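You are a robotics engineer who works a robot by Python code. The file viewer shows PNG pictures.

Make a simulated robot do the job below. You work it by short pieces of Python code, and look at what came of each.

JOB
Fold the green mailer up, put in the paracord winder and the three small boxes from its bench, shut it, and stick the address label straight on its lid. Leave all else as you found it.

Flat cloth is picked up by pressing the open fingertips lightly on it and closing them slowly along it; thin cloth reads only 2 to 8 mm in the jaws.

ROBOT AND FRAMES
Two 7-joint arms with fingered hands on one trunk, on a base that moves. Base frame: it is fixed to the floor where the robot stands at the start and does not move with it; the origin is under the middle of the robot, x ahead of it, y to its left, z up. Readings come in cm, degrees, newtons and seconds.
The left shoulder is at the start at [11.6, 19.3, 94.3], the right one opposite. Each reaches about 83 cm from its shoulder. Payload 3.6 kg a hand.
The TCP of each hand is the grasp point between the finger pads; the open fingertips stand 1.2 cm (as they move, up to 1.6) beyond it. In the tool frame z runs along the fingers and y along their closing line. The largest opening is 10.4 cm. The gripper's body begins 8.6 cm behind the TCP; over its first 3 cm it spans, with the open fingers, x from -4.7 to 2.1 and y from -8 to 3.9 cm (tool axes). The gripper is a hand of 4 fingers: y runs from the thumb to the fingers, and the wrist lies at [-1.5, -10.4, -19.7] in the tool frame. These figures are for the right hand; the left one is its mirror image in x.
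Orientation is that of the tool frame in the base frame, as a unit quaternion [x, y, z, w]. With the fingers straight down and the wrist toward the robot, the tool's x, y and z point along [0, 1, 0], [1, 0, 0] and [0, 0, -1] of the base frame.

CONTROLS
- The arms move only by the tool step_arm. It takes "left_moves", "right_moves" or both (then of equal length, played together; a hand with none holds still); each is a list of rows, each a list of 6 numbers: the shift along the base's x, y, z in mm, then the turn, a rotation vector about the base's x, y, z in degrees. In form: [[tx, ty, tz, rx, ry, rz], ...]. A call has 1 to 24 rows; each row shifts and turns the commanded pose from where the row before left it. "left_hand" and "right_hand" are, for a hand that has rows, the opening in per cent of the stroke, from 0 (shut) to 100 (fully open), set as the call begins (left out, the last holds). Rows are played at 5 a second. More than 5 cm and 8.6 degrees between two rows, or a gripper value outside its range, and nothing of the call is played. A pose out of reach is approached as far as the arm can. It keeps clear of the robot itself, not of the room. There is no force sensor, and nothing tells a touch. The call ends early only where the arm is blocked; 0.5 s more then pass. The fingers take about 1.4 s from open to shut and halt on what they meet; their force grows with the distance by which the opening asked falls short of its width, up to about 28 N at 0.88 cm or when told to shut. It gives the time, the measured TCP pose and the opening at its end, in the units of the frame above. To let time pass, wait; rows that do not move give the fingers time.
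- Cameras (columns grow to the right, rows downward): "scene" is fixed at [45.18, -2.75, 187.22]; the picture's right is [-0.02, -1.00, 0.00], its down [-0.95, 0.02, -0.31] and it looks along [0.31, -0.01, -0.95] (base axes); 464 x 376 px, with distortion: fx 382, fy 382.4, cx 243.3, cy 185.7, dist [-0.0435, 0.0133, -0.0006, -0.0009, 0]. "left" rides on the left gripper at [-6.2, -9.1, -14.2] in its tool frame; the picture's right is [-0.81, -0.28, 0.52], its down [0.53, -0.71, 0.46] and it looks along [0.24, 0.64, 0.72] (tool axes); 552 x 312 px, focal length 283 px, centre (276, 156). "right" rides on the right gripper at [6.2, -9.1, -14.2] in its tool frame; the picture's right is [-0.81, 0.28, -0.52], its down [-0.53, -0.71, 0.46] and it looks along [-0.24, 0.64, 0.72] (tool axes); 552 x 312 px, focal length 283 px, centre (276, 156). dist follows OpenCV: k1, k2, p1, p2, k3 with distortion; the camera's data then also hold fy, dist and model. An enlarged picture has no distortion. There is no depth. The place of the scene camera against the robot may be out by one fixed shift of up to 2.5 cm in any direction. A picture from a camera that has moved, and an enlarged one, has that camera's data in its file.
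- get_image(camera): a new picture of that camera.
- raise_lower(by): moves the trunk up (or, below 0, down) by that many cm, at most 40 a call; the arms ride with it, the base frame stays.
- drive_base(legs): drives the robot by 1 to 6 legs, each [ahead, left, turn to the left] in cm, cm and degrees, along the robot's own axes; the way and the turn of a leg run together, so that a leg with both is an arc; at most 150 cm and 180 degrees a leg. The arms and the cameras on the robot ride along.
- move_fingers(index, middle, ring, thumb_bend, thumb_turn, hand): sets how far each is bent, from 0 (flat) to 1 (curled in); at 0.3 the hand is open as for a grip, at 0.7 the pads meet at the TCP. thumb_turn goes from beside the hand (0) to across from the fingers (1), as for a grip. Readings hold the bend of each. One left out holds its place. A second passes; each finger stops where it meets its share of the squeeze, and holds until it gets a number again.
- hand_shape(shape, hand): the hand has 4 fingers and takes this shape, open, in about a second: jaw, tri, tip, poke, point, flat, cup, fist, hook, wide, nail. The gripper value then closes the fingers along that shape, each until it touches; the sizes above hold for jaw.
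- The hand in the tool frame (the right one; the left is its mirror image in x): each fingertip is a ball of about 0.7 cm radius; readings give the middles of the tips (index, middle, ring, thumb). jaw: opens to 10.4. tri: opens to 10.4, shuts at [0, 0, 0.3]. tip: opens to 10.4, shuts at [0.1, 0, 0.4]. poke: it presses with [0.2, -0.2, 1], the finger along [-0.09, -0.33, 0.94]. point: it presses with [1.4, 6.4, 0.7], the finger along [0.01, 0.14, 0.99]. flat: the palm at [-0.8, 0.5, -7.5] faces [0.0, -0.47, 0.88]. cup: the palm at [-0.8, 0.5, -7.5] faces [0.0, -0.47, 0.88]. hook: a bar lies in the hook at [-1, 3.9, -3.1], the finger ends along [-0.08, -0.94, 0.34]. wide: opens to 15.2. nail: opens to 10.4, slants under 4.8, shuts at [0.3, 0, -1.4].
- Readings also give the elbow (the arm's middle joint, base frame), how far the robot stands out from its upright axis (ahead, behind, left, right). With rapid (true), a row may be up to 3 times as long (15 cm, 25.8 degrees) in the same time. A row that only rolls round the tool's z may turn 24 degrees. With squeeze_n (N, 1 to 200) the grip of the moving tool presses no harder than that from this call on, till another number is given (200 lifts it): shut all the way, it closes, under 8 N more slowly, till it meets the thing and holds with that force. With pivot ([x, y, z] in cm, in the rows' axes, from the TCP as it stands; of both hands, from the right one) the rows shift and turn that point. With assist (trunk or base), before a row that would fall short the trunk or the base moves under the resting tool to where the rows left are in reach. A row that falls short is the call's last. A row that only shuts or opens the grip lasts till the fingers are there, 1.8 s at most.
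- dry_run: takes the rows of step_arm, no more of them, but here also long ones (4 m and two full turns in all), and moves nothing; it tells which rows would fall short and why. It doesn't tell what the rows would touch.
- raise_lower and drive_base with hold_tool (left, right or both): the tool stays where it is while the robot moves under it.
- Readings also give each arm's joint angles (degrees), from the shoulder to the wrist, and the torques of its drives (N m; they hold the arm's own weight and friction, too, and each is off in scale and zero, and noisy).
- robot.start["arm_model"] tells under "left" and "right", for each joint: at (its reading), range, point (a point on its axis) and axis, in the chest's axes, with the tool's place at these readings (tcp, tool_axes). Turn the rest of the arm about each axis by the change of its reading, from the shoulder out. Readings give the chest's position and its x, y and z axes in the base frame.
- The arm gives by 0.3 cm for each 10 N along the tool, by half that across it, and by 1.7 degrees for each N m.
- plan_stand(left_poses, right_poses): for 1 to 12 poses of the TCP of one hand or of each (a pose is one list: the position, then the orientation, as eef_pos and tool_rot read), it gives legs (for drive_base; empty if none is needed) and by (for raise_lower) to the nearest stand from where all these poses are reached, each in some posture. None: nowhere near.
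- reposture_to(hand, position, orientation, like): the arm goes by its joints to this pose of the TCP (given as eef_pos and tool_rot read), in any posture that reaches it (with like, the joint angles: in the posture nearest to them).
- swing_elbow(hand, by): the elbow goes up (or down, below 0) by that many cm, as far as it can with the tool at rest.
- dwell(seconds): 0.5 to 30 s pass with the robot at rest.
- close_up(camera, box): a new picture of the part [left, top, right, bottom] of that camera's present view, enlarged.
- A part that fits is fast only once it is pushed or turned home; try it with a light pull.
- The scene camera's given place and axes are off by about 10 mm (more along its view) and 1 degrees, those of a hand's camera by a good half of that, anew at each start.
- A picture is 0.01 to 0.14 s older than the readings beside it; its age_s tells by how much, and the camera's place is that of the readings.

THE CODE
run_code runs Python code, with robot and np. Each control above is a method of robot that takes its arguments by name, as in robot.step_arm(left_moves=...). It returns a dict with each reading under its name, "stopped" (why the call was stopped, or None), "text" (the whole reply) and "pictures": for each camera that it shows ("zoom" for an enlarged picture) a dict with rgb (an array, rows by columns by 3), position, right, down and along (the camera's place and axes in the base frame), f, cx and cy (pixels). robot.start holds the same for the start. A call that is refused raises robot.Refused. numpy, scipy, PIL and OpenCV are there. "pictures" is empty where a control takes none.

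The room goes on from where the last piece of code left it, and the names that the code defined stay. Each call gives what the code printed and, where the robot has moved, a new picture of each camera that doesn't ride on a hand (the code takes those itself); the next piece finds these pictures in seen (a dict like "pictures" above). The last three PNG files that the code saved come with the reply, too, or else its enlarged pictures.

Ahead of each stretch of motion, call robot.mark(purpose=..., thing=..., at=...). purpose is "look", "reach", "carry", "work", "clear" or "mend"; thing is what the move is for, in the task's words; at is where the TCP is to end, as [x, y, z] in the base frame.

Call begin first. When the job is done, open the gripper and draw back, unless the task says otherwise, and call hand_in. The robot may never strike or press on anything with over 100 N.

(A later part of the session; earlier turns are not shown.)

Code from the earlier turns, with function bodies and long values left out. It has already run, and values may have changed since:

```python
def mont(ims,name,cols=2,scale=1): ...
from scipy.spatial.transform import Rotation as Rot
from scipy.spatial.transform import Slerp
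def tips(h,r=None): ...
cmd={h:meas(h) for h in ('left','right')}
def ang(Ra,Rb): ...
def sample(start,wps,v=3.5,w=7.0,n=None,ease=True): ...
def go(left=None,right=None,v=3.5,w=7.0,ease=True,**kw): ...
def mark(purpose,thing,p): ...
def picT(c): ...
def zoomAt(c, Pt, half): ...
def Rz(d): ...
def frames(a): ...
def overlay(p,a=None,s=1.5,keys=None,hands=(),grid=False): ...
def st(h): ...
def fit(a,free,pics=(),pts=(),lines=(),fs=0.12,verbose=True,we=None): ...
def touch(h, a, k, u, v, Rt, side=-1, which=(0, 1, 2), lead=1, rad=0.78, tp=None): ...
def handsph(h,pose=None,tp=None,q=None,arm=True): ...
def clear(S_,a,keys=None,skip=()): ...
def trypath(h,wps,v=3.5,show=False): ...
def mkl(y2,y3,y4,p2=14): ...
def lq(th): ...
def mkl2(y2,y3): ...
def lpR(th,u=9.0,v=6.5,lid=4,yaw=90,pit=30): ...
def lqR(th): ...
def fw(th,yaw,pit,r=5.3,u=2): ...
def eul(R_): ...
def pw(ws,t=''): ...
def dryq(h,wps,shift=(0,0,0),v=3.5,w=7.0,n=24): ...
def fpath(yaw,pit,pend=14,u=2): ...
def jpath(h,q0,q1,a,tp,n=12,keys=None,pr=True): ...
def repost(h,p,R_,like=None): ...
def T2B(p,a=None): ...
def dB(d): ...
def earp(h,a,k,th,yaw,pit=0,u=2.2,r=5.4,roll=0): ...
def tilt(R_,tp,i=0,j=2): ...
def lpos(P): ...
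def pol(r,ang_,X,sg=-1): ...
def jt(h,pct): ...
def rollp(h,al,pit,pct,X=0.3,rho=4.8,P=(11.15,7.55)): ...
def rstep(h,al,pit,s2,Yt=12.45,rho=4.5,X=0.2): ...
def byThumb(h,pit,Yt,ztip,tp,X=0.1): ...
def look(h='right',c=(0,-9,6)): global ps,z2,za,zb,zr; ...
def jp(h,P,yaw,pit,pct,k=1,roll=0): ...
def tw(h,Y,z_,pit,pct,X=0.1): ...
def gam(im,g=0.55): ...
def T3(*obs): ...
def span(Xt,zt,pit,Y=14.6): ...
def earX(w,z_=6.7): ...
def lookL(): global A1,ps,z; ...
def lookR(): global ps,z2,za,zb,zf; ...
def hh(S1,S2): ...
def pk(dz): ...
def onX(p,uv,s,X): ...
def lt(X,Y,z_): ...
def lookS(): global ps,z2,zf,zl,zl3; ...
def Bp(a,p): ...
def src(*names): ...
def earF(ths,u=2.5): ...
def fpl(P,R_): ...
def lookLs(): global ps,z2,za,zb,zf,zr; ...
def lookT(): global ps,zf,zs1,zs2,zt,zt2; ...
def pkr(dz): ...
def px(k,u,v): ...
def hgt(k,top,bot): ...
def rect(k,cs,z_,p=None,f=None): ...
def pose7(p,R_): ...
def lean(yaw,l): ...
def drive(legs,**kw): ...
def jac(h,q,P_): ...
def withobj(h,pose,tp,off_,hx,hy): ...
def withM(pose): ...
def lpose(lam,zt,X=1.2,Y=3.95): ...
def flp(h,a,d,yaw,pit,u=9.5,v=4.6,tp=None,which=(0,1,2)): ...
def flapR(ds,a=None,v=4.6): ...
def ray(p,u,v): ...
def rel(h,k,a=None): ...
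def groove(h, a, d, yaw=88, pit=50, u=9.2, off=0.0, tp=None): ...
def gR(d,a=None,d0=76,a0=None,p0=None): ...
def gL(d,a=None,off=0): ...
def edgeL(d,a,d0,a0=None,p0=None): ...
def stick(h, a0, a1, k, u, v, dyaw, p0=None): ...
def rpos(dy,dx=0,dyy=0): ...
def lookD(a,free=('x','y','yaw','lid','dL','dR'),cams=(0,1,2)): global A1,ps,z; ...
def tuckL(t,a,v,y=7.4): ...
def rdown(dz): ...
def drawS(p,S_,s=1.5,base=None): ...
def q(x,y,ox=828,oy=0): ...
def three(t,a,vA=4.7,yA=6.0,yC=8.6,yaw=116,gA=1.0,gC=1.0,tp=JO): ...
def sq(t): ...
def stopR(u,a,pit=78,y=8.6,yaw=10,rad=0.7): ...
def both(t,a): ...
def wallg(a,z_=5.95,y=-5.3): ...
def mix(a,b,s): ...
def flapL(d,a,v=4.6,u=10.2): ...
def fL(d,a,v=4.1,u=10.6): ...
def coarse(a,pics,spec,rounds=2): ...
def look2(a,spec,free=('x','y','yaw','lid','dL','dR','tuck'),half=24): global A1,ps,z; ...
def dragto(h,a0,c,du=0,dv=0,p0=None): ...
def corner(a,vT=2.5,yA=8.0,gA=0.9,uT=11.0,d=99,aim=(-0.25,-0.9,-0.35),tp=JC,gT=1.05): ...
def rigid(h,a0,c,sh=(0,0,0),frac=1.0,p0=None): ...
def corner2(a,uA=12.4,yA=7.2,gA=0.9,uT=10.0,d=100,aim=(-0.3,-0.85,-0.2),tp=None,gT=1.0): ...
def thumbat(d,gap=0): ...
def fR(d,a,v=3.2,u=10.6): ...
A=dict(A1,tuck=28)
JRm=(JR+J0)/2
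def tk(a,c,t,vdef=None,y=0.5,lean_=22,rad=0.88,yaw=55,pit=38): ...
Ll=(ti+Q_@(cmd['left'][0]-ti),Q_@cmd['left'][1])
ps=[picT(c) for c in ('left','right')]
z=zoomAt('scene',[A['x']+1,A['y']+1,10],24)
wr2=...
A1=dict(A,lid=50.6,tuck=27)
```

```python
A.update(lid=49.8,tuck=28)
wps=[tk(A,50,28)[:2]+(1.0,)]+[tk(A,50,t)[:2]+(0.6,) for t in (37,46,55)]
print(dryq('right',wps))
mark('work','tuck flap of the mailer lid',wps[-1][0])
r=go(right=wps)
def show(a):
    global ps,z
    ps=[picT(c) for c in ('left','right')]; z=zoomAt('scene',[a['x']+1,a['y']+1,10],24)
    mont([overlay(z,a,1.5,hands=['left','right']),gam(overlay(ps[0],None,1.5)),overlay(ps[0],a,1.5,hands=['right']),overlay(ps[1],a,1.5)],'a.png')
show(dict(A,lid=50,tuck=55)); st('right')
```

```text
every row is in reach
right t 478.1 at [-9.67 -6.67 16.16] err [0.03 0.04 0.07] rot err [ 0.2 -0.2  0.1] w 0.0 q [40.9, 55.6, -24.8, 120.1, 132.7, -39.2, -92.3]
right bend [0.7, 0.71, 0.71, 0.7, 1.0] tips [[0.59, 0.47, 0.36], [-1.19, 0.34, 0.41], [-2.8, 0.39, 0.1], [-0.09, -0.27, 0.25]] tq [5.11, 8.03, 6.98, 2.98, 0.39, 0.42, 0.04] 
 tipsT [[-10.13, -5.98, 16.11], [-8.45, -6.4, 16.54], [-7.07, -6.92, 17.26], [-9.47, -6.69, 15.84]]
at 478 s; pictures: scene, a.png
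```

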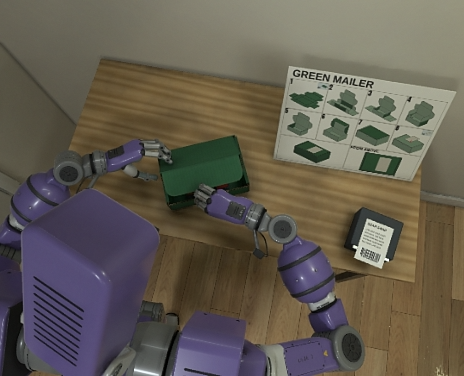

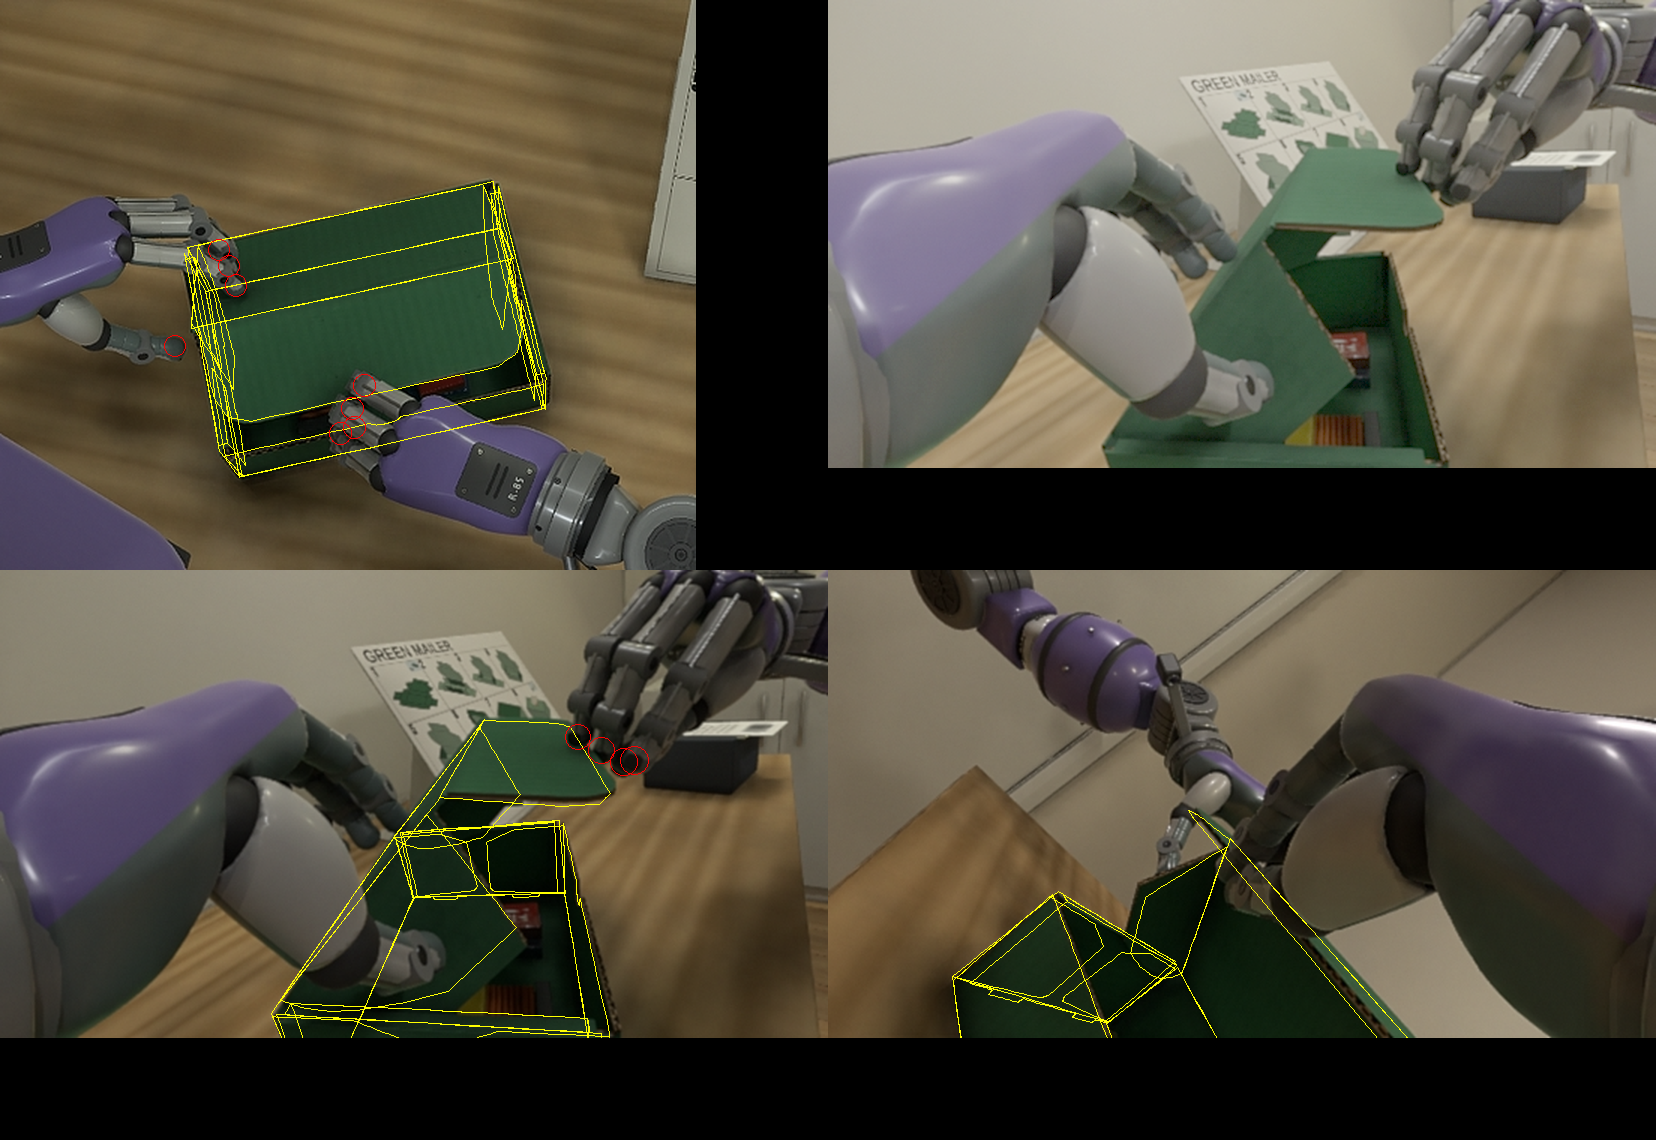

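```python
wps=[tk(A,50,63)[:2]+(0.6,),tk(A,50,70)[:2]+(0.6,),tk(A,50,78,5.5,lean_=20)[:2]+(0.6,),tk(A,50,85,5.2,lean_=18)[:2]+(0.6,)]
print(dryq('right',wps))
mark('work','tuck flap of the mailer lid',wps[-1][0])
r=go(right=wps)
show(dict(A,lid=50,tuck=85)); st('right')
```

```text
every row is in reach
right t 479.9 at [-8.21 -5.99 13.86] err [-0.02  0.03  0.07] rot err [-0.   0.1  0. ] w 0.0 q [46.3, 53.7, -31.2, 115.5, 129.7, -39.2, -88.6]
right bend [0.7, 0.71, 0.71, 0.7, 1.0] tips [[0.59, 0.47, 0.36], [-1.19, 0.34, 0.41], [-2.8, 0.39, 0.1], [-0.09, -0.27, 0.25]] tq [6.03, 7.23, 7.78, 2.94, 0.32, 0.65, 0.12] 
 tipsT [[-8.68, -5.3, 13.82], [-6.97, -5.71, 14.14], [-5.54, -6.21, 14.78], [-8.03, -6.02, 13.53]]
at 480 s; pictures: scene, a.png
```

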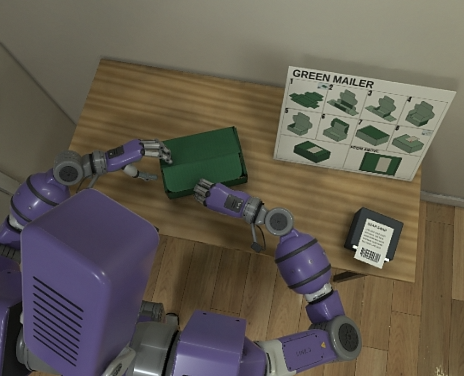

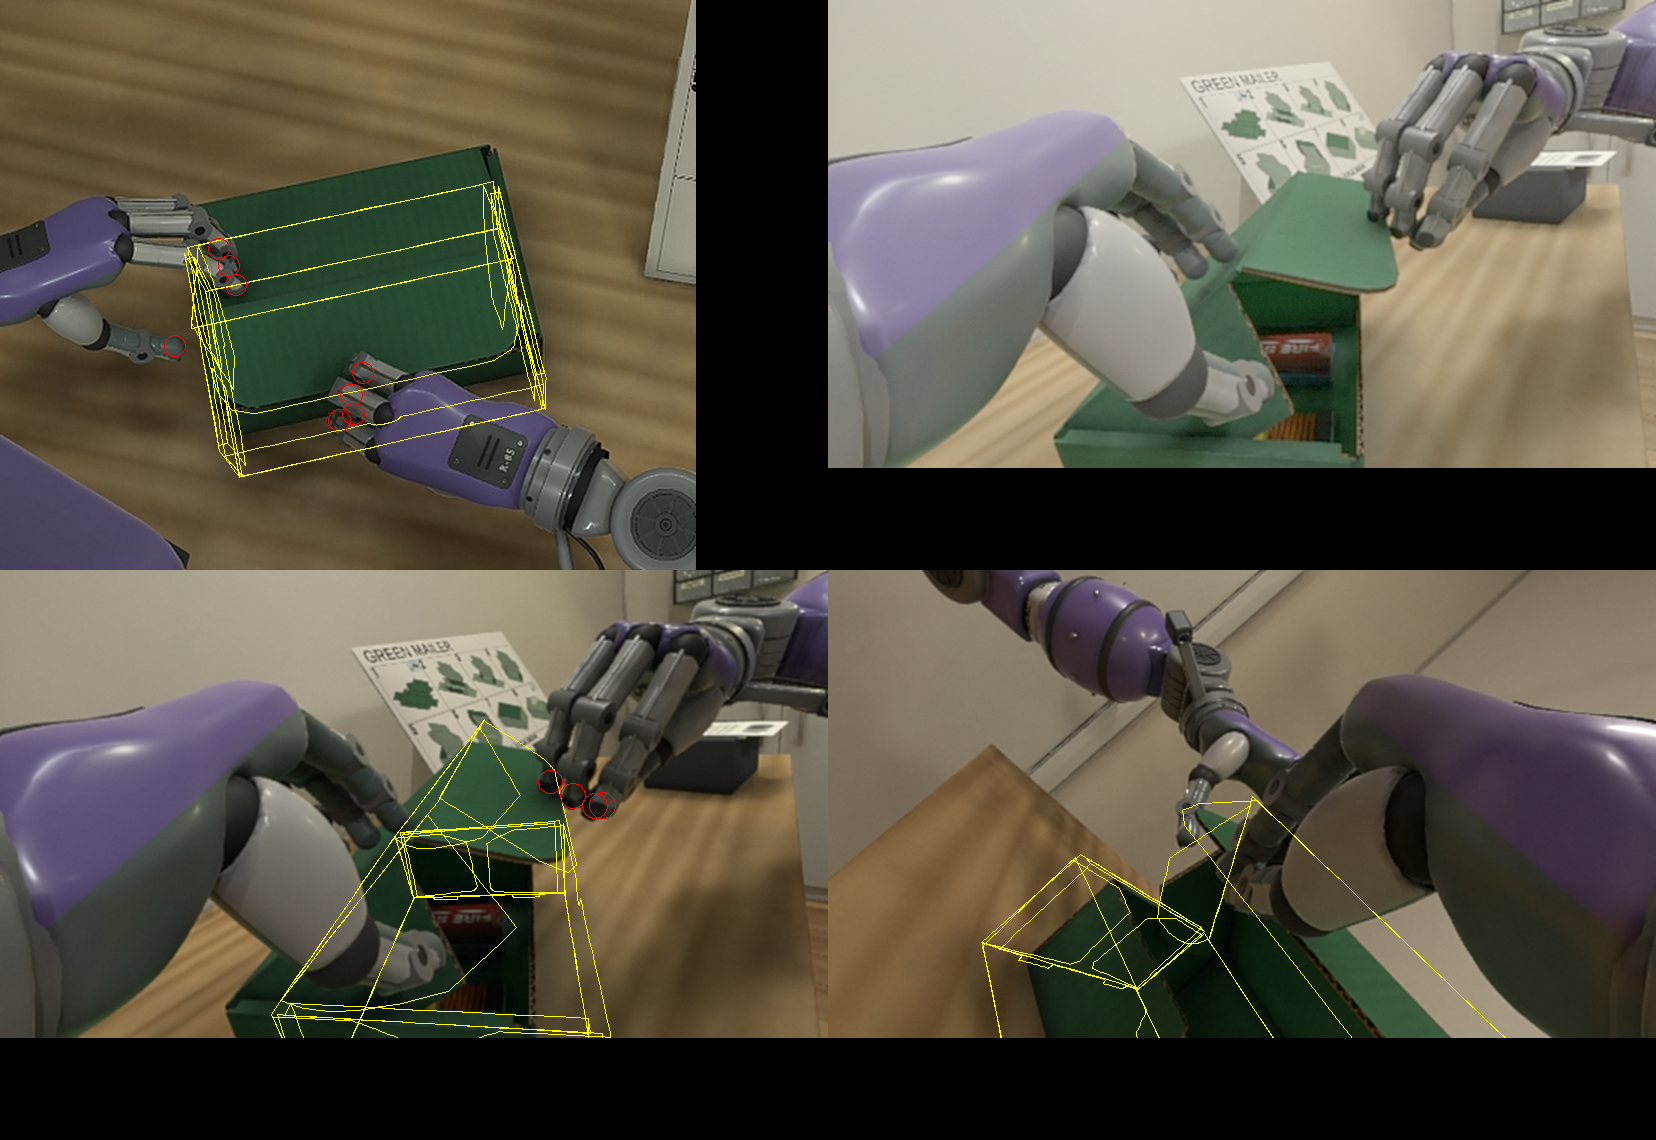

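```python
a=dict(A); a['x'],a['y']=(np.array([A['x'],A['y'],0])+dB([2.7,0.4,0]))[:2]; a.update(lid=60,tuck=52,dL=92,dR=92)
a=fit(a,['x','y','yaw'],[z]+ps)
A1=fit(a,['x','y','yaw','lid','tuck'],[z]+ps)
mont([overlay(z,A1,1.5,hands=['left','right']),gam(overlay(z,None,1.5)),overlay(ps[0],A1,1.5,hands=['right']),overlay(ps[1],A1,1.5)],'a.png')
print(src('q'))
```

```text
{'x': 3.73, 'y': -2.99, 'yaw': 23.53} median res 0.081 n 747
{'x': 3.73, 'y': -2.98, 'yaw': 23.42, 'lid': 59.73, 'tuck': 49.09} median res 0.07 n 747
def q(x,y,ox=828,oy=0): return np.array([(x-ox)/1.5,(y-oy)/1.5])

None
at 480 s; pictures: a.png
```

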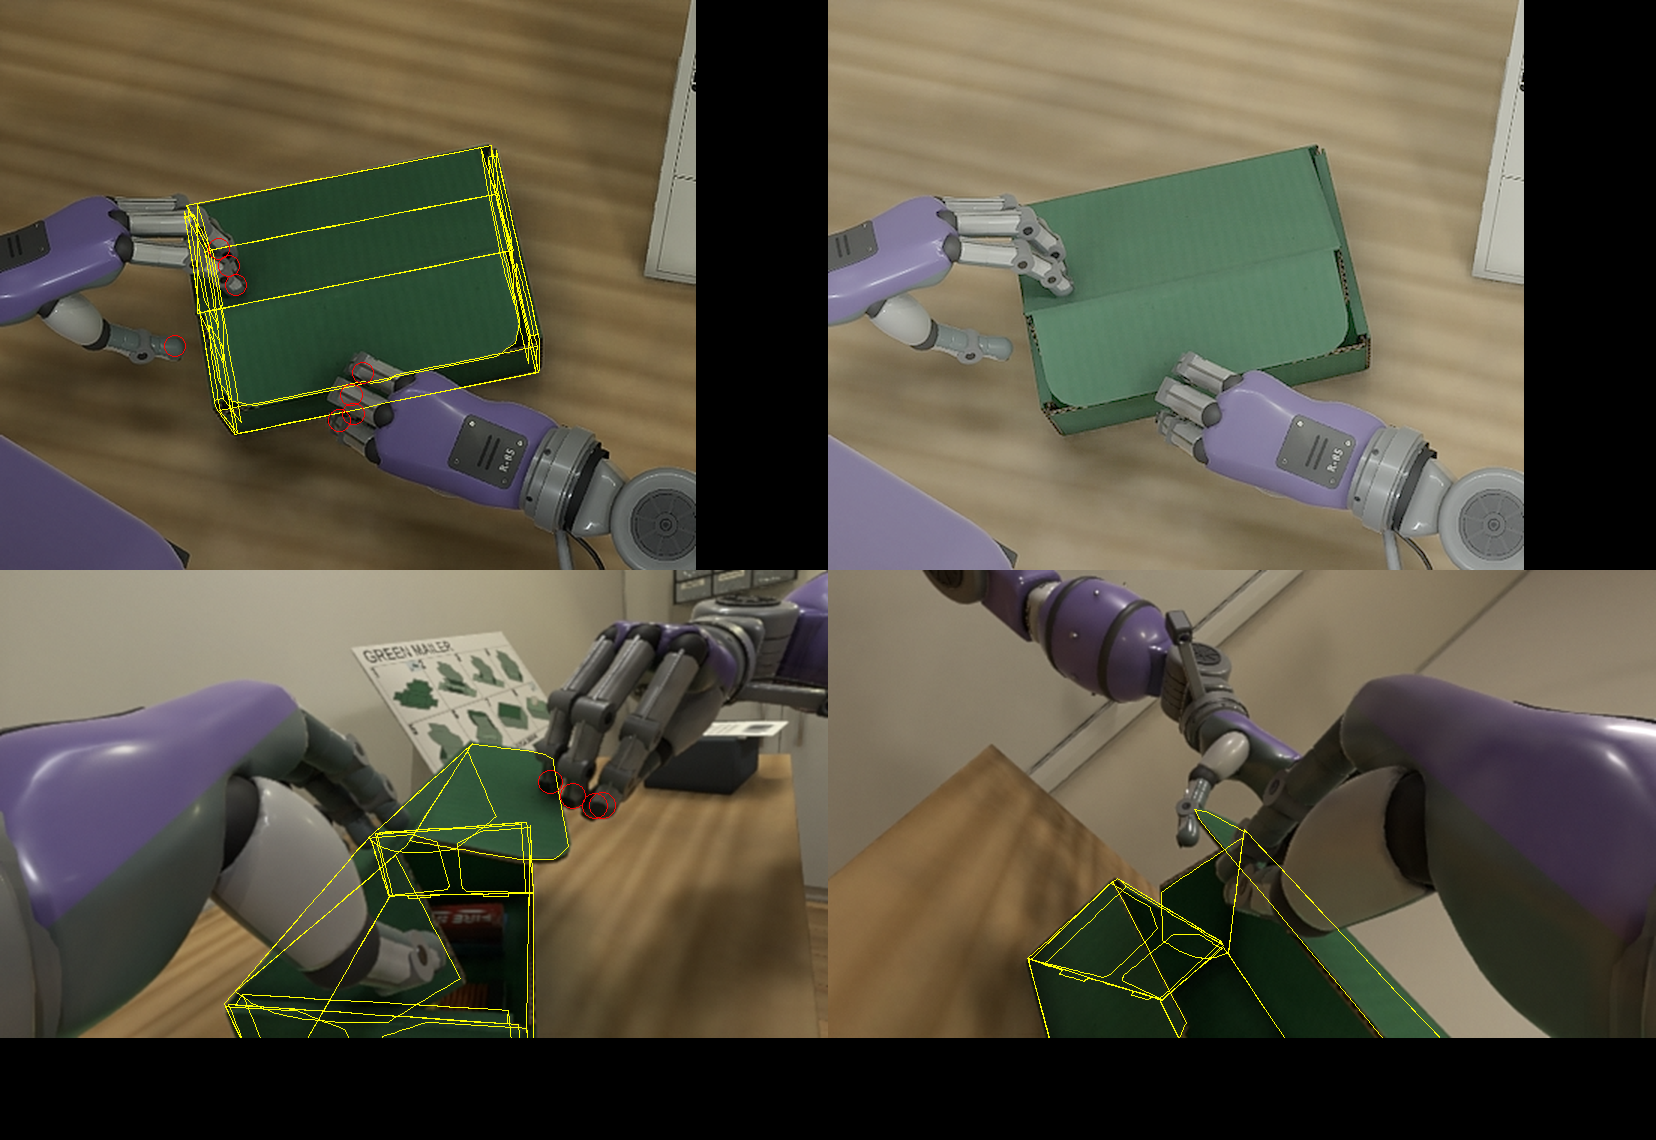

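```python
A=dict(A1)
f=frames(A)
for h,k in (('right','tuck'),('left','lid')):
    o,U,V,N=f[k]; print(h,((tips(h)-o)@np.array([U,V,N]).T).round(2).tolist())
from scipy.optimize import brentq
JO=np.array([[-0.6,5.9,0.3],[1.1,5.9,0.4],[2.8,6,0],[0,-6,0.2]])
def LA(a,c,y=2.5,zc=5.6,phi=35,gap=0.0,back=0.0,tp=JO,psi=0):
    f=frames(dict(a,lid=c)); X,Y,Z=dB([1,0,0]),dB([0,1,0]),np.array([0,0,1.])
    def pose(rho):
        yy=np.cos(np.radians(rho))*X-np.sin(np.radians(rho))*Z; nn=-np.sin(np.radians(rho))*X-np.cos(np.radians(rho))*Z
        zz=-np.cos(np.radians(phi))*Y+np.sin(np.radians(phi))*nn
        R_=Rz(psi)@np.array([np.cross(yy,zz),yy,zz]).T
        return touch('left',a,'B',y,zc,R_,side=-1,which=(0,1,2),lead=2,rad=0.88+back,tp=tp)
    def g(rho):
        p,R_=pose(rho); o,U,V,N=f['lid']; return -(p+R_@tp[3]-o)@N-0.88-gap
    rho=brentq(g,-10,80); return pose(rho)+(rho,)
for phi in (15,25,35,45,55):
  for psi in (0,15):
    for c in (60,76):
        p,R_,rho=LA(A,c,phi=phi,psi=psi)
        o,U,V,N=frames(dict(A,lid=c))['lid']
        print(phi,psi,c,'rho',round(rho),'thumb',((p+R_@JO[3]-o)@np.array([U,V]).T).round(1),'wrist',(p+R_@[1.5,-10.4,-19.7]).round(0),clear(handsph('left',(p,R_),JO,arm=False),dict(A,lid=c),['lid','B','sL'],skip=('f2',))[:3],dryq('left',[(p,R_)])[:110])
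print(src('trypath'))
```

```text
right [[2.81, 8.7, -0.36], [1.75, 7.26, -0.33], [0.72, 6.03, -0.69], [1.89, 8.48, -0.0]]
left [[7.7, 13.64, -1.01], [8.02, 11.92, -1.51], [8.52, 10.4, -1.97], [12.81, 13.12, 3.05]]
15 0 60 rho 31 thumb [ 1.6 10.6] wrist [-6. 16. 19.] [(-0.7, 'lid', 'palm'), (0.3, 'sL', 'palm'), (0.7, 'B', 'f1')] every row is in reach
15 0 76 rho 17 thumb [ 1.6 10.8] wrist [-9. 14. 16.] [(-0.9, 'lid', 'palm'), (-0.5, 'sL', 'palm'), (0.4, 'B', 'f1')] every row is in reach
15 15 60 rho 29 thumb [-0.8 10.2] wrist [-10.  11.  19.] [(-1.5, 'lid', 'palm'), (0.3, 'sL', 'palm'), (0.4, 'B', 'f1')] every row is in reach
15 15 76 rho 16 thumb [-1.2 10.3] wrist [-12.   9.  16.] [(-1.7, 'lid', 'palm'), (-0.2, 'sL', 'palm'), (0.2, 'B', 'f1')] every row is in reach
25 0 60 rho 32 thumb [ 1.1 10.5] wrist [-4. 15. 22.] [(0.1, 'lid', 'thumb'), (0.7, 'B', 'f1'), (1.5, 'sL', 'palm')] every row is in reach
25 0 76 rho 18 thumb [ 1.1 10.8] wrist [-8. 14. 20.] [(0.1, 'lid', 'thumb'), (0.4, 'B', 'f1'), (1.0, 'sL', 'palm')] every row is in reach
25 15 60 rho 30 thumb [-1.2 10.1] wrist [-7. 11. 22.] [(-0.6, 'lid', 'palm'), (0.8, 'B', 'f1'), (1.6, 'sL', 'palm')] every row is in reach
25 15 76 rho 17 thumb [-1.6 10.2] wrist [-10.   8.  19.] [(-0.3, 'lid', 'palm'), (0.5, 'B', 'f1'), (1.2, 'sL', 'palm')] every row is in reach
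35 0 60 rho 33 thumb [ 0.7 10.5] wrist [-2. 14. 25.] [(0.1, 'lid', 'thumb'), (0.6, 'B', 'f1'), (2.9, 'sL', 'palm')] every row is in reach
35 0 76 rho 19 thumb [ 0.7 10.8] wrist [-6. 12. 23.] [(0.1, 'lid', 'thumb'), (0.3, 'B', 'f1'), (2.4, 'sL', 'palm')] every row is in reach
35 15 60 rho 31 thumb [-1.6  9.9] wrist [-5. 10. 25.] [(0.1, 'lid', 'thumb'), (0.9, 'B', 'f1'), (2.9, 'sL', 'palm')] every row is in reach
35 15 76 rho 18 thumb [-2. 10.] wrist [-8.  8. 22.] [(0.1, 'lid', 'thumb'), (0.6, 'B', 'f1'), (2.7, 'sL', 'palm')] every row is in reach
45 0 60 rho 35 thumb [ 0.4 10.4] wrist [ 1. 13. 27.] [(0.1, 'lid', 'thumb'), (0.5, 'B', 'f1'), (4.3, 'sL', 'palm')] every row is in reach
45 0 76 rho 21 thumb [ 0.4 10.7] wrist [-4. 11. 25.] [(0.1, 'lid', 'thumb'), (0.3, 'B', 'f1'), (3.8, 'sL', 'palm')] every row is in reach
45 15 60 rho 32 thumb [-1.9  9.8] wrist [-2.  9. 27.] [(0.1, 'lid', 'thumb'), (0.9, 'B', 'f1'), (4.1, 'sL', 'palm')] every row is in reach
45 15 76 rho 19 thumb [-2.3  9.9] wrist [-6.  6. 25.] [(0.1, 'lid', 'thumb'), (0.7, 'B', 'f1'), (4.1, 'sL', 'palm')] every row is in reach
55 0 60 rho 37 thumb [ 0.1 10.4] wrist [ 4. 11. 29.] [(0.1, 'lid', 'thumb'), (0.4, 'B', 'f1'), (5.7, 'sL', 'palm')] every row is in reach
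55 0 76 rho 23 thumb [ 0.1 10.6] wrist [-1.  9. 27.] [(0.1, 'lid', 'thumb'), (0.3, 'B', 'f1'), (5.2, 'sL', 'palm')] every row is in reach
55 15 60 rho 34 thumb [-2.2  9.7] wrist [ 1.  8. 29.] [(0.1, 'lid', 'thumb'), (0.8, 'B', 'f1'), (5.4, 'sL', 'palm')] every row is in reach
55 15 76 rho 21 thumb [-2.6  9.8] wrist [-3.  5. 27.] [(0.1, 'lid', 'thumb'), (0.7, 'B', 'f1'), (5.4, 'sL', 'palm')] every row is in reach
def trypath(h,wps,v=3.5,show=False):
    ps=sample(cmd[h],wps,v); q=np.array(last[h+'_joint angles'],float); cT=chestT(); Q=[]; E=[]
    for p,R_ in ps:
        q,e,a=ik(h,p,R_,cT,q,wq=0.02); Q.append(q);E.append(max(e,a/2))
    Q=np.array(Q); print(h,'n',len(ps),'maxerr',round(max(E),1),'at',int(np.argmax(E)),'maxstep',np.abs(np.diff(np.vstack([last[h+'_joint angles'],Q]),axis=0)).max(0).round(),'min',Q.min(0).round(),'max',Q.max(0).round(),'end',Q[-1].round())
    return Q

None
at 480 s; pictures: scene
```

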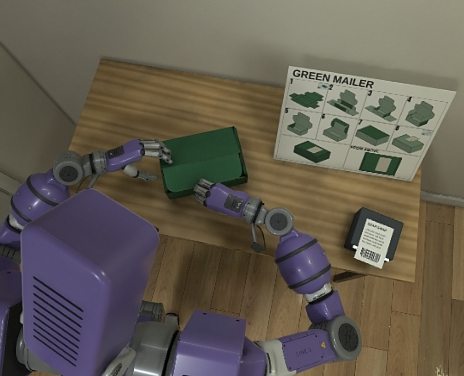

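```python
kwL=dict(y=3.5,phi=40,psi=5)
pT,RT,rho=LA(A,60,gap=0.25,back=0.15,**kwL)
p0,R0=cmd['left']; print(ang(R0,RT),pT,rho)
sl=Slerp([0,1],Rot.from_matrix(np.array([R0,RT])))
def mid(s,d): return (p0*(1-s)+pT*s+dB(d),sl(s).as_matrix())
wl=[mid(0.15,[-0.6,1.8,1.2]),mid(0.4,[-1.2,4.0,3.6]),mid(0.7,[0,3.0,4.5]),mid(0.95,[1.2,0.5,2.4]),(pT+dB([0.6,0,0.3]),RT,1.5),(pT,RT,0.6)]
pp=sample(cmd['left'],wl,3.5,7.5)
for i,(p,R_) in enumerate(pp):
    pct=min(100,49+(i+1)*0.2/1.4*100); tp=jt('left',pct)
    S_=handsph('left',(p,R_),tp,arm=False); SR=handsph('right')
    d=min(np.linalg.norm(a_[0]-b_[0])-a_[1]-b_[1] for a_ in S_ for b_ in SR)
    print(i,p.round(1),round(pct),clear(S_,A,['lid','tuck','dL','sL','B'])[:3],round(d,1))
print(dryq('left',wl)); Q=trypath('left',wl)
```

```text
94.02367085144489 [ 8.13  0.43 10.68] 34.269201239332716
0 [-3.3  5.6 14.5] 63 [(1.2, 'lid', 'f0'), (1.4, 'tuck', 'f0'), (2.5, 'dL', 'thumb')] 9.1
1 [-3.1  6.  14.9] 78 [(2.3, 'lid', 'f0'), (2.8, 'tuck', 'f0'), (3.2, 'dL', 'thumb')] 10.0
2 [-2.7  6.2 15.3] 92 [(3.3, 'lid', 'f1'), (3.8, 'dL', 'thumb'), (4.2, 'tuck', 'thumb')] 11.1
3 [-2.2  6.4 15.7] 100 [(3.9, 'tuck', 'thumb'), (4.0, 'dL', 'thumb'), (4.0, 'lid', 'f1')] 11.7
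4 [-1.8  6.5 16.2] 100 [(3.3, 'tuck', 'thumb'), (3.6, 'lid', 'thumb'), (3.8, 'dL', 'thumb')] 11.4
5 [-1.   6.5 16.5] 100 [(2.6, 'tuck', 'thumb'), (2.7, 'lid', 'thumb'), (3.1, 'dL', 'thumb')] 11.0
6 [ 0.3  5.9 16.4] 100 [(1.2, 'lid', 'thumb'), (1.3, 'tuck', 'thumb'), (1.8, 'dL', 'thumb')] 10.3
7 [ 1.6  5.4 16.4] 100 [(0.4, 'lid', 'thumb'), (0.5, 'tuck', 'thumb'), (1.1, 'dL', 'thumb')] 9.7
8 [ 2.9  4.9 16.3] 100 [(0.9, 'lid', 'thumb'), (0.9, 'tuck', 'thumb'), (1.7, 'dL', 'thumb')] 9.3
9 [ 4.3  4.2 15.8] 100 [(1.4, 'lid', 'thumb'), (1.4, 'tuck', 'thumb'), (3.1, 'dL', 'thumb')] 8.8
10 [ 5.9  3.2 14.8] 100 [(1.8, 'lid', 'thumb'), (2.1, 'tuck', 'thumb'), (2.9, 'B', 'f2')] 8.5
11 [ 7.4  2.3 13.9] 100 [(2.0, 'B', 'f2'), (2.0, 'lid', 'f2'), (3.2, 'tuck', 'thumb')] 8.9
12 [ 8.5  1.4 12.8] 100 [(1.4, 'B', 'f2'), (1.4, 'lid', 'f2'), (4.0, 'tuck', 'thumb')] 9.4
13 [ 8.6  0.9 11.5] 100 [(1.0, 'B', 'f2'), (1.1, 'lid', 'f2'), (3.2, 'dL', 'f2')] 9.3
14 [ 8.4  0.5 10.8] 100 [(0.5, 'lid', 'thumb'), (0.6, 'B', 'f2'), (2.7, 'dL', 'f2')] 9.0
15 [ 8.1  0.4 10.7] 100 [(0.3, 'lid', 'thumb'), (0.4, 'B', 'f2'), (2.4, 'dL', 'f2')] 8.8
every row is in reach
left n 17 maxerr 0.0 at 2 maxstep [ 3.  3.  1.  5.  5.  4. 11.] min [ 50.  18. -32.  94.  43. -79.  -8.] max [ 70.  44. -22. 120.  88. -43.  96.] end [ 69.  19. -32.  95.  43. -79.  96.]
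at 480 s; pictures: scene
```

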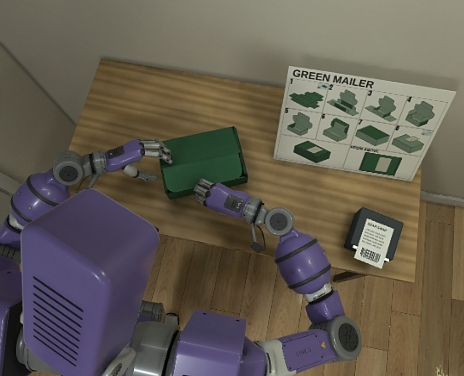

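```python
print([ (j['range']) for j in robot.start['arm_model']['left']['joints']] if 'joints' in robot.start['arm_model']['left'] else robot.start['arm_model']['left'])
for kw_ in (dict(y=3.5,phi=40,psi=5),dict(y=3.5,phi=33,psi=5),dict(y=4.5,phi=35,psi=15),dict(y=3.5,phi=33,psi=-8)):
    for c in (60,76,92):
        p,R_,rho=LA(A,c,**kw_); print(kw_,c,round(rho),end=' '); Q=trypath('left',[(p,R_)])
```

```text
{'at': [156.38, 34.82, -58.86, 96.8, 82.7, -115.17, 57.74], 'range': [[-66.0, 170.0], [-23.0, 147.0], [-147.0, 147.0], [2.0, 144.0], [-164.0, 164.0], [-115.0, 115.0], [-172.0, 172.0]], 'point': [[2.0, 12.46, 0.0], [2.0, 19.26, 0.0], [5.08, 24.61, 7.04], [11.45, 35.03, 25.38], [9.41, 29.38, 32.95], [3.24, 14.4, 43.95], [8.62, 14.4, 42.8]], 'axis': [[0.0, -1.0, 0.0], [-0.9162, 0.0, 0.4007], [-0.3289, -0.571, -0.7522], [0.9025, -0.4245, -0.0724], [0.3149, 0.7654, -0.5613], [-0.1766, -0.5338, -0.827], [-0.9779, 0.0, 0.2089]], 'slides': [False, False, False, False, False, False, False], 'tcp': [24.05, 12.9, 35.89], 'tool_axes': [[0.0, 1.0, 0.0], [0.7554, 0.0, 0.6553], [0.6553, 0.0001, -0.7554]]}
{'y': 3.5, 'phi': 40, 'psi': 5} 60 33 left n 15 maxerr 0.0 at 1 maxstep [ 2.  2.  1.  3.  6.  4. 10.] min [ 51.  15. -27.  96.  38. -82.  -8.] max [ 66.  43. -25. 114.  88. -43.  92.] end [ 66.  15. -27.  96.  38. -82.  92.]
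{'y': 3.5, 'phi': 40, 'psi': 5} 76 20 left n 13 maxerr 0.0 at 2 maxstep [ 2.  3.  1.  2.  8.  4. 11.] min [ 49.   9. -26. 104.  21. -79.  -8.] max [ 56.  43. -23. 115.  87. -42.  83.] end [ 56.   9. -23. 104.  21. -79.  83.]
{'y': 3.5, 'phi': 40, 'psi': 5} 92 5 left n 12 maxerr 0.0 at 2 maxstep [ 1.  5.  1.  2. 10.  4. 11.] min [ 44.   0. -25. 109.   5. -69.  -8.] max [ 50.  42. -19. 116.  87. -41.  70.] end [ 46.   0. -20. 109.   5. -69.  70.]
{'y': 3.5, 'phi': 33, 'psi': 5} 60 32 left n 15 maxerr 0.0 at 2 maxstep [ 2.  2.  1.  2.  6.  3. 10.] min [ 50.  13. -26. 100.  35. -77.  -9.] max [ 60.  43. -23. 114.  88. -43.  93.] end [ 60.  13. -23. 100.  35. -77.  93.]
{'y': 3.5, 'phi': 33, 'psi': 5} 76 19 left n 13 maxerr 0.0 at 2 maxstep [ 1.  4.  1.  2.  8.  4. 11.] min [ 47.   6. -26. 107.  19. -72.  -8.] max [ 51.  42. -19. 114.  88. -42.  82.] end [ 51.   6. -19. 107.  19. -72.  82.]
{'y': 3.5, 'phi': 33, 'psi': 5} 92 4 left n 12 maxerr 0.0 at 2 maxstep [ 2.  5.  2.  2.  9.  3. 10.] min [ 40.  -2. -25. 110.   7. -61.  -9.] max [ 50.  42. -15. 115.  88. -40.  67.] end [ 41.  -2. -15. 110.   7. -61.  67.]
{'y': 4.5, 'phi': 35, 'psi': 15} 60 31 left n 16 maxerr 0.0 at 2 maxstep [ 2.  3.  1.  2.  7.  4. 10.] min [ 48.   6. -25. 104.  20. -82.  -9.] max [ 56.  43. -19. 115.  88. -42.  97.] end [ 56.   6. -19. 104.  20. -82.  97.]
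{'y': 4.5, 'phi': 35, 'psi': 15} 76 18 left n 14 maxerr 0.0 at 2 maxstep [ 1.  4.  2.  2.  9.  4. 11.] min [ 43.  -2. -25. 109.   4. -76.  -8.] max [ 50.  43. -17. 117.  88. -41.  85.] end [ 48.  -2. -17. 109.   4. -76.  85.]
{'y': 4.5, 'phi': 35, 'psi': 15} 92 4 left n 13 maxerr 0.0 at 2 maxstep [ 2.  6.  2.  2. 10.  3. 10.] min [ 37. -10. -25. 110. -10. -63.  -9.] max [ 50.  42. -15. 118.  87. -39.  72.] end [ 39. -10. -15. 110. -10. -63.  72.]
{'y': 3.5, 'phi': 33, 'psi': -8} 60 33 left n 14 maxerr 0.0 at 1 maxstep [2. 2. 1. 3. 5. 3. 9.] min [ 51.  22. -30.  93.  55. -72.  -9.] max [ 67.  43. -25. 113.  89. -44.  83.] end [ 67.  22. -30.  93.  55. -72.  83.]
{'y': 3.5, 'phi': 33, 'psi': -8} 76 19 left n 12 maxerr 0.0 at 2 maxstep [ 1.  3.  1.  2.  6.  3. 10.] min [ 51.  19. -26. 102.  41. -67.  -9.] max [ 57.  42. -25. 113.  88. -43.  76.] end [ 57.  19. -25. 102.  41. -67.  76.]
{'y': 3.5, 'phi': 33, 'psi': -8} 92 4 left n 11 maxerr 0.0 at 3 maxstep [1. 4. 1. 1. 7. 3. 9.] min [ 46.  13. -26. 106.  30. -57.  -9.] max [ 50.  42. -19. 113.  88. -41.  62.] end [ 47.  13. -19. 106.  30. -57.  62.]
at 480 s; pictures: none, as the robot has not moved
```

```python
kwL=dict(y=3.5,phi=37,psi=0)
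pT,RT,rho=LA(A,60,gap=0.25,back=0.15,**kwL)
sl=Slerp([0,1],Rot.from_matrix(np.array([R0,RT])))
wl=[mid(0.15,[-0.6,1.8,1.0]),mid(0.42,[-1.0,4.8,4.2]),mid(0.68,[0,3.8,5.4]),mid(0.93,[1.5,0.6,2.8]),(pT+dB([0.7,0,0.4]),RT,1.5),(pT,RT,0.6)]
pp=sample(cmd['left'],wl,3.5,7.0); worst=[]
for i,(p,R_) in enumerate(pp):
    pct=min(100,49+(i+1)*0.2/1.4*100); tp=jt('left',pct)
    worst.append(clear(handsph('left',(p,R_),tp,arm=False),A,['lid','tuck','dL','sL','B'])[0])
print(worst); t_=dryq('left',wl); print(t_)
if min(w_[0] for w_ in worst[1:-3])>=1.0 and t_.startswith('every'):
    mark('reach','back wall and lid of the mailer',pT)
    r=go(left=wl,left_hand=100)
    show(A); st('left'); st('right')
```

```text
[(1.1, 'lid', 'f0'), (2.1, 'lid', 'f0'), (3.1, 'lid', 'f1'), (4.0, 'lid', 'f1'), (4.1, 'tuck', 'thumb'), (3.9, 'lid', 'thumb'), (2.8, 'lid', 'thumb'), (1.8, 'lid', 'thumb'), (1.6, 'lid', 'thumb'), (2.0, 'lid', 'thumb'), (2.2, 'lid', 'thumb'), (2.4, 'lid', 'thumb'), (2.2, 'B', 'f2'), (1.4, 'B', 'f2'), (1.0, 'B', 'f2'), (0.6, 'B', 'f2'), (0.3, 'B', 'f2')]
every row is in reach
left t 483.6 at [ 7.89  0.82 10.6 ] err [ 0.04  0.03 -0.16] rot err [-0.   0.3 -0.1] w 10.34 q [69.5, 22.3, -33.8, 93.8, 49.4, -73.6, 92.8]
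left bend [0.3, 0.31, 0.3, 0.3, 0.97] tips [[-0.67, 5.94, 0.28], [1.17, 5.86, 0.47], [2.81, 5.9, -0.03], [0.0, -5.94, 0.21]] tq [10.6, 2.09, 7.11, 6.01, 0.11, 0.82, -0.09] 
 tipsT [[12.82, 2.26, 7.53], [11.55, 2.76, 6.27], [10.5, 3.82, 5.42], [3.4, -1.3, 13.87]]
right bend [0.7, 0.71, 0.71, 0.7, 1.0] tips [[0.59, 0.47, 0.36], [-1.13, 0.29, 0.37], [-2.8, 0.39, 0.1], [-0.09, -0.27, 0.25]] tq [6.18, 7.61, 7.12, 3.55, 0.5, 0.5, 0.07] 
 tipsT [[-8.68, -5.3, 13.83], [-7.04, -5.76, 14.13], [-5.55, -6.22, 14.8], [-8.04, -6.02, 13.54]]
at 484 s; pictures: scene, a.png
```

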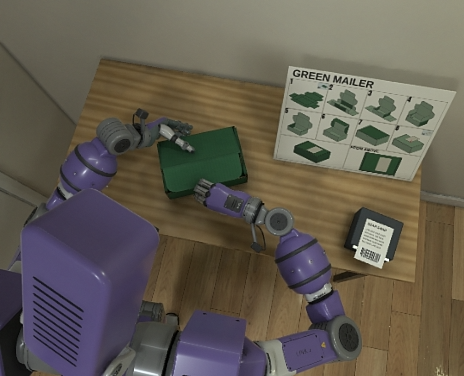

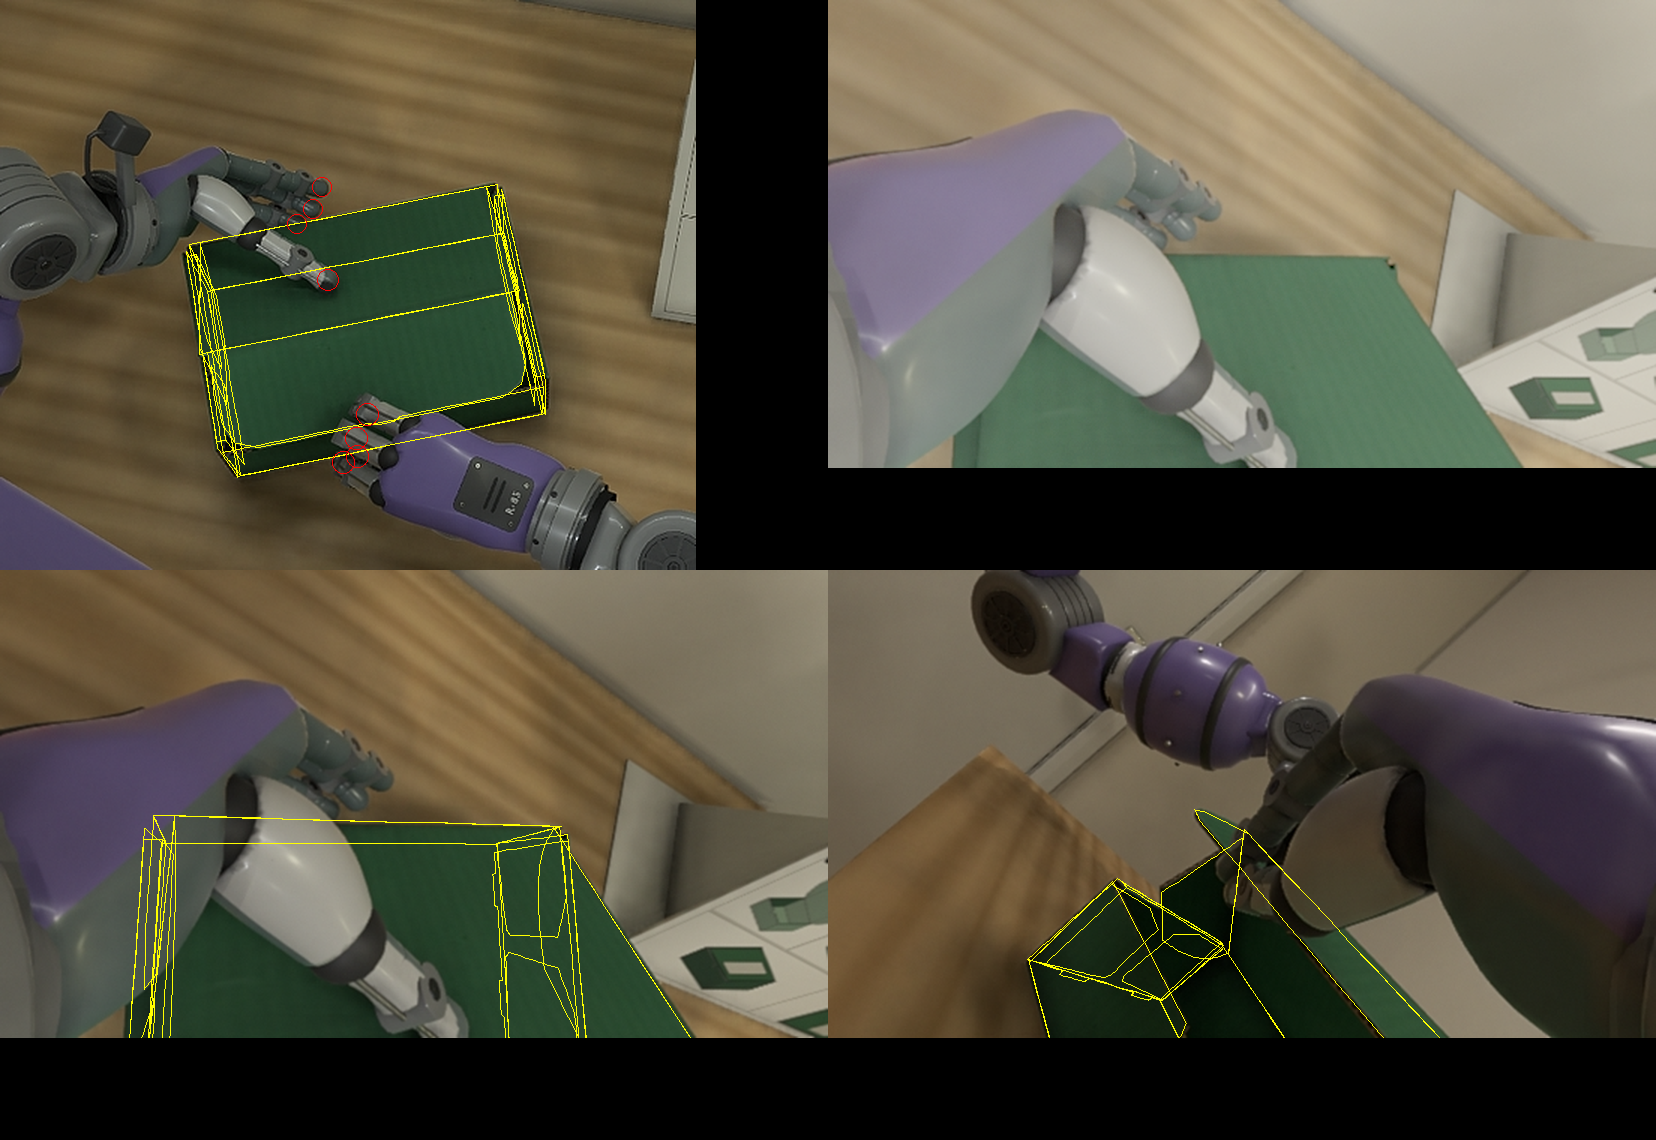

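```python
Ab=dict(A); Ab['x'],Ab['y']=(np.array([A['x'],A['y'],0])+dB([0.25,0,0]))[:2]
wps=[tk(Ab,59.5,58,5.9,y=0.72,lean_=18)[:2]+(0.6,),tk(Ab,59.5,70,5.6,y=0.72,lean_=16)[:2]+(0.6,),tk(Ab,59.5,85,5.2,y=0.72,lean_=14)[:2]+(0.6,)]
for (p,R_,_),t in zip(wps,(58,70,85)):
    o,U,V,N=frames(dict(Ab,lid=59.5,tuck=t))['tuck']
    print(p,((p+JRm@R_.T-o)@np.array([V,N]).T).round(2).tolist(),clear(handsph('right',(p,R_)),dict(Ab,lid=59.5,tuck=t),['F','sR','lid'])[:2])
t_=dryq('right',wps);print(t_)
if t_.startswith('every'):
    mark('work','tuck flap of the mailer lid',wps[-1][0])
    r=go(right=wps)
    def show(a):
        global ps,z
        ps=[picT(c) for c in ('left','right')]; z=zoomAt('scene',[a['x'],a['y'],8],20)
        mont([overlay(z,a,1.5,hands=['left','right']),gam(overlay(z,None,1.5)),gam(overlay(ps[1],None,1.5)),overlay(ps[1],a,1.5)],'a.png')
    show(dict(Ab,lid=59.5,tuck=85)); st('right'); st('left')
```

```text
[-7.69 -5.71 13.18] [[8.64, -0.76], [7.19, -0.65], [5.9, -0.88], [8.49, -0.51]] [(5.2, 'lid', 'f2'), (6.0, 'F', 'thumb')]
[-7.1  -5.45 12.26] [[8.29, -1.43], [6.91, -0.97], [5.6, -0.88], [8.21, -1.15]] [(4.8, 'lid', 'f2'), (4.9, 'F', 'thumb')]
[-6.15 -5.04 11.4 ] [[7.61, -2.19], [6.42, -1.35], [5.2, -0.88], [7.61, -1.9]] [(3.6, 'F', 'thumb'), (3.9, 'lid', 'f2')]
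every row is in reach
right t 485.5 at [-6.15 -5.   11.5 ] err [-0.01  0.04  0.1 ] rot err [ 0.  -0.  -0.1] w 0.0 q [50.9, 50.3, -36.1, 110.2, 125.7, -39.3, -84.4]
right bend [0.7, 0.71, 0.72, 0.7, 1.0] tips [[0.59, 0.47, 0.36], [-1.08, 0.39, 0.39], [-2.7, 0.24, -0.08], [-0.11, -0.24, 0.16]] tq [7.41, 6.79, 7.91, 2.93, 0.28, 1.13, 0.0] 
 tipsT [[-6.61, -4.3, 11.47], [-5.0, -4.69, 11.73], [-3.59, -5.46, 12.26], [-6.0, -5.09, 11.24]]
left bend [0.3, 0.3, 0.29, 0.3, 0.97] tips [[-0.67, 5.94, 0.28], [1.18, 5.94, 0.46], [2.69, 6.07, 0.01], [0.0, -5.94, 0.21]] tq [10.38, 0.06, 5.71, 6.7, 0.92, 0.57, -0.07] 
 tipsT [[12.92, 2.39, 7.54], [11.71, 2.93, 6.23], [10.83, 3.93, 5.38], [3.46, -1.2, 13.8]]
at 488 s; pictures: scene, a.png
```

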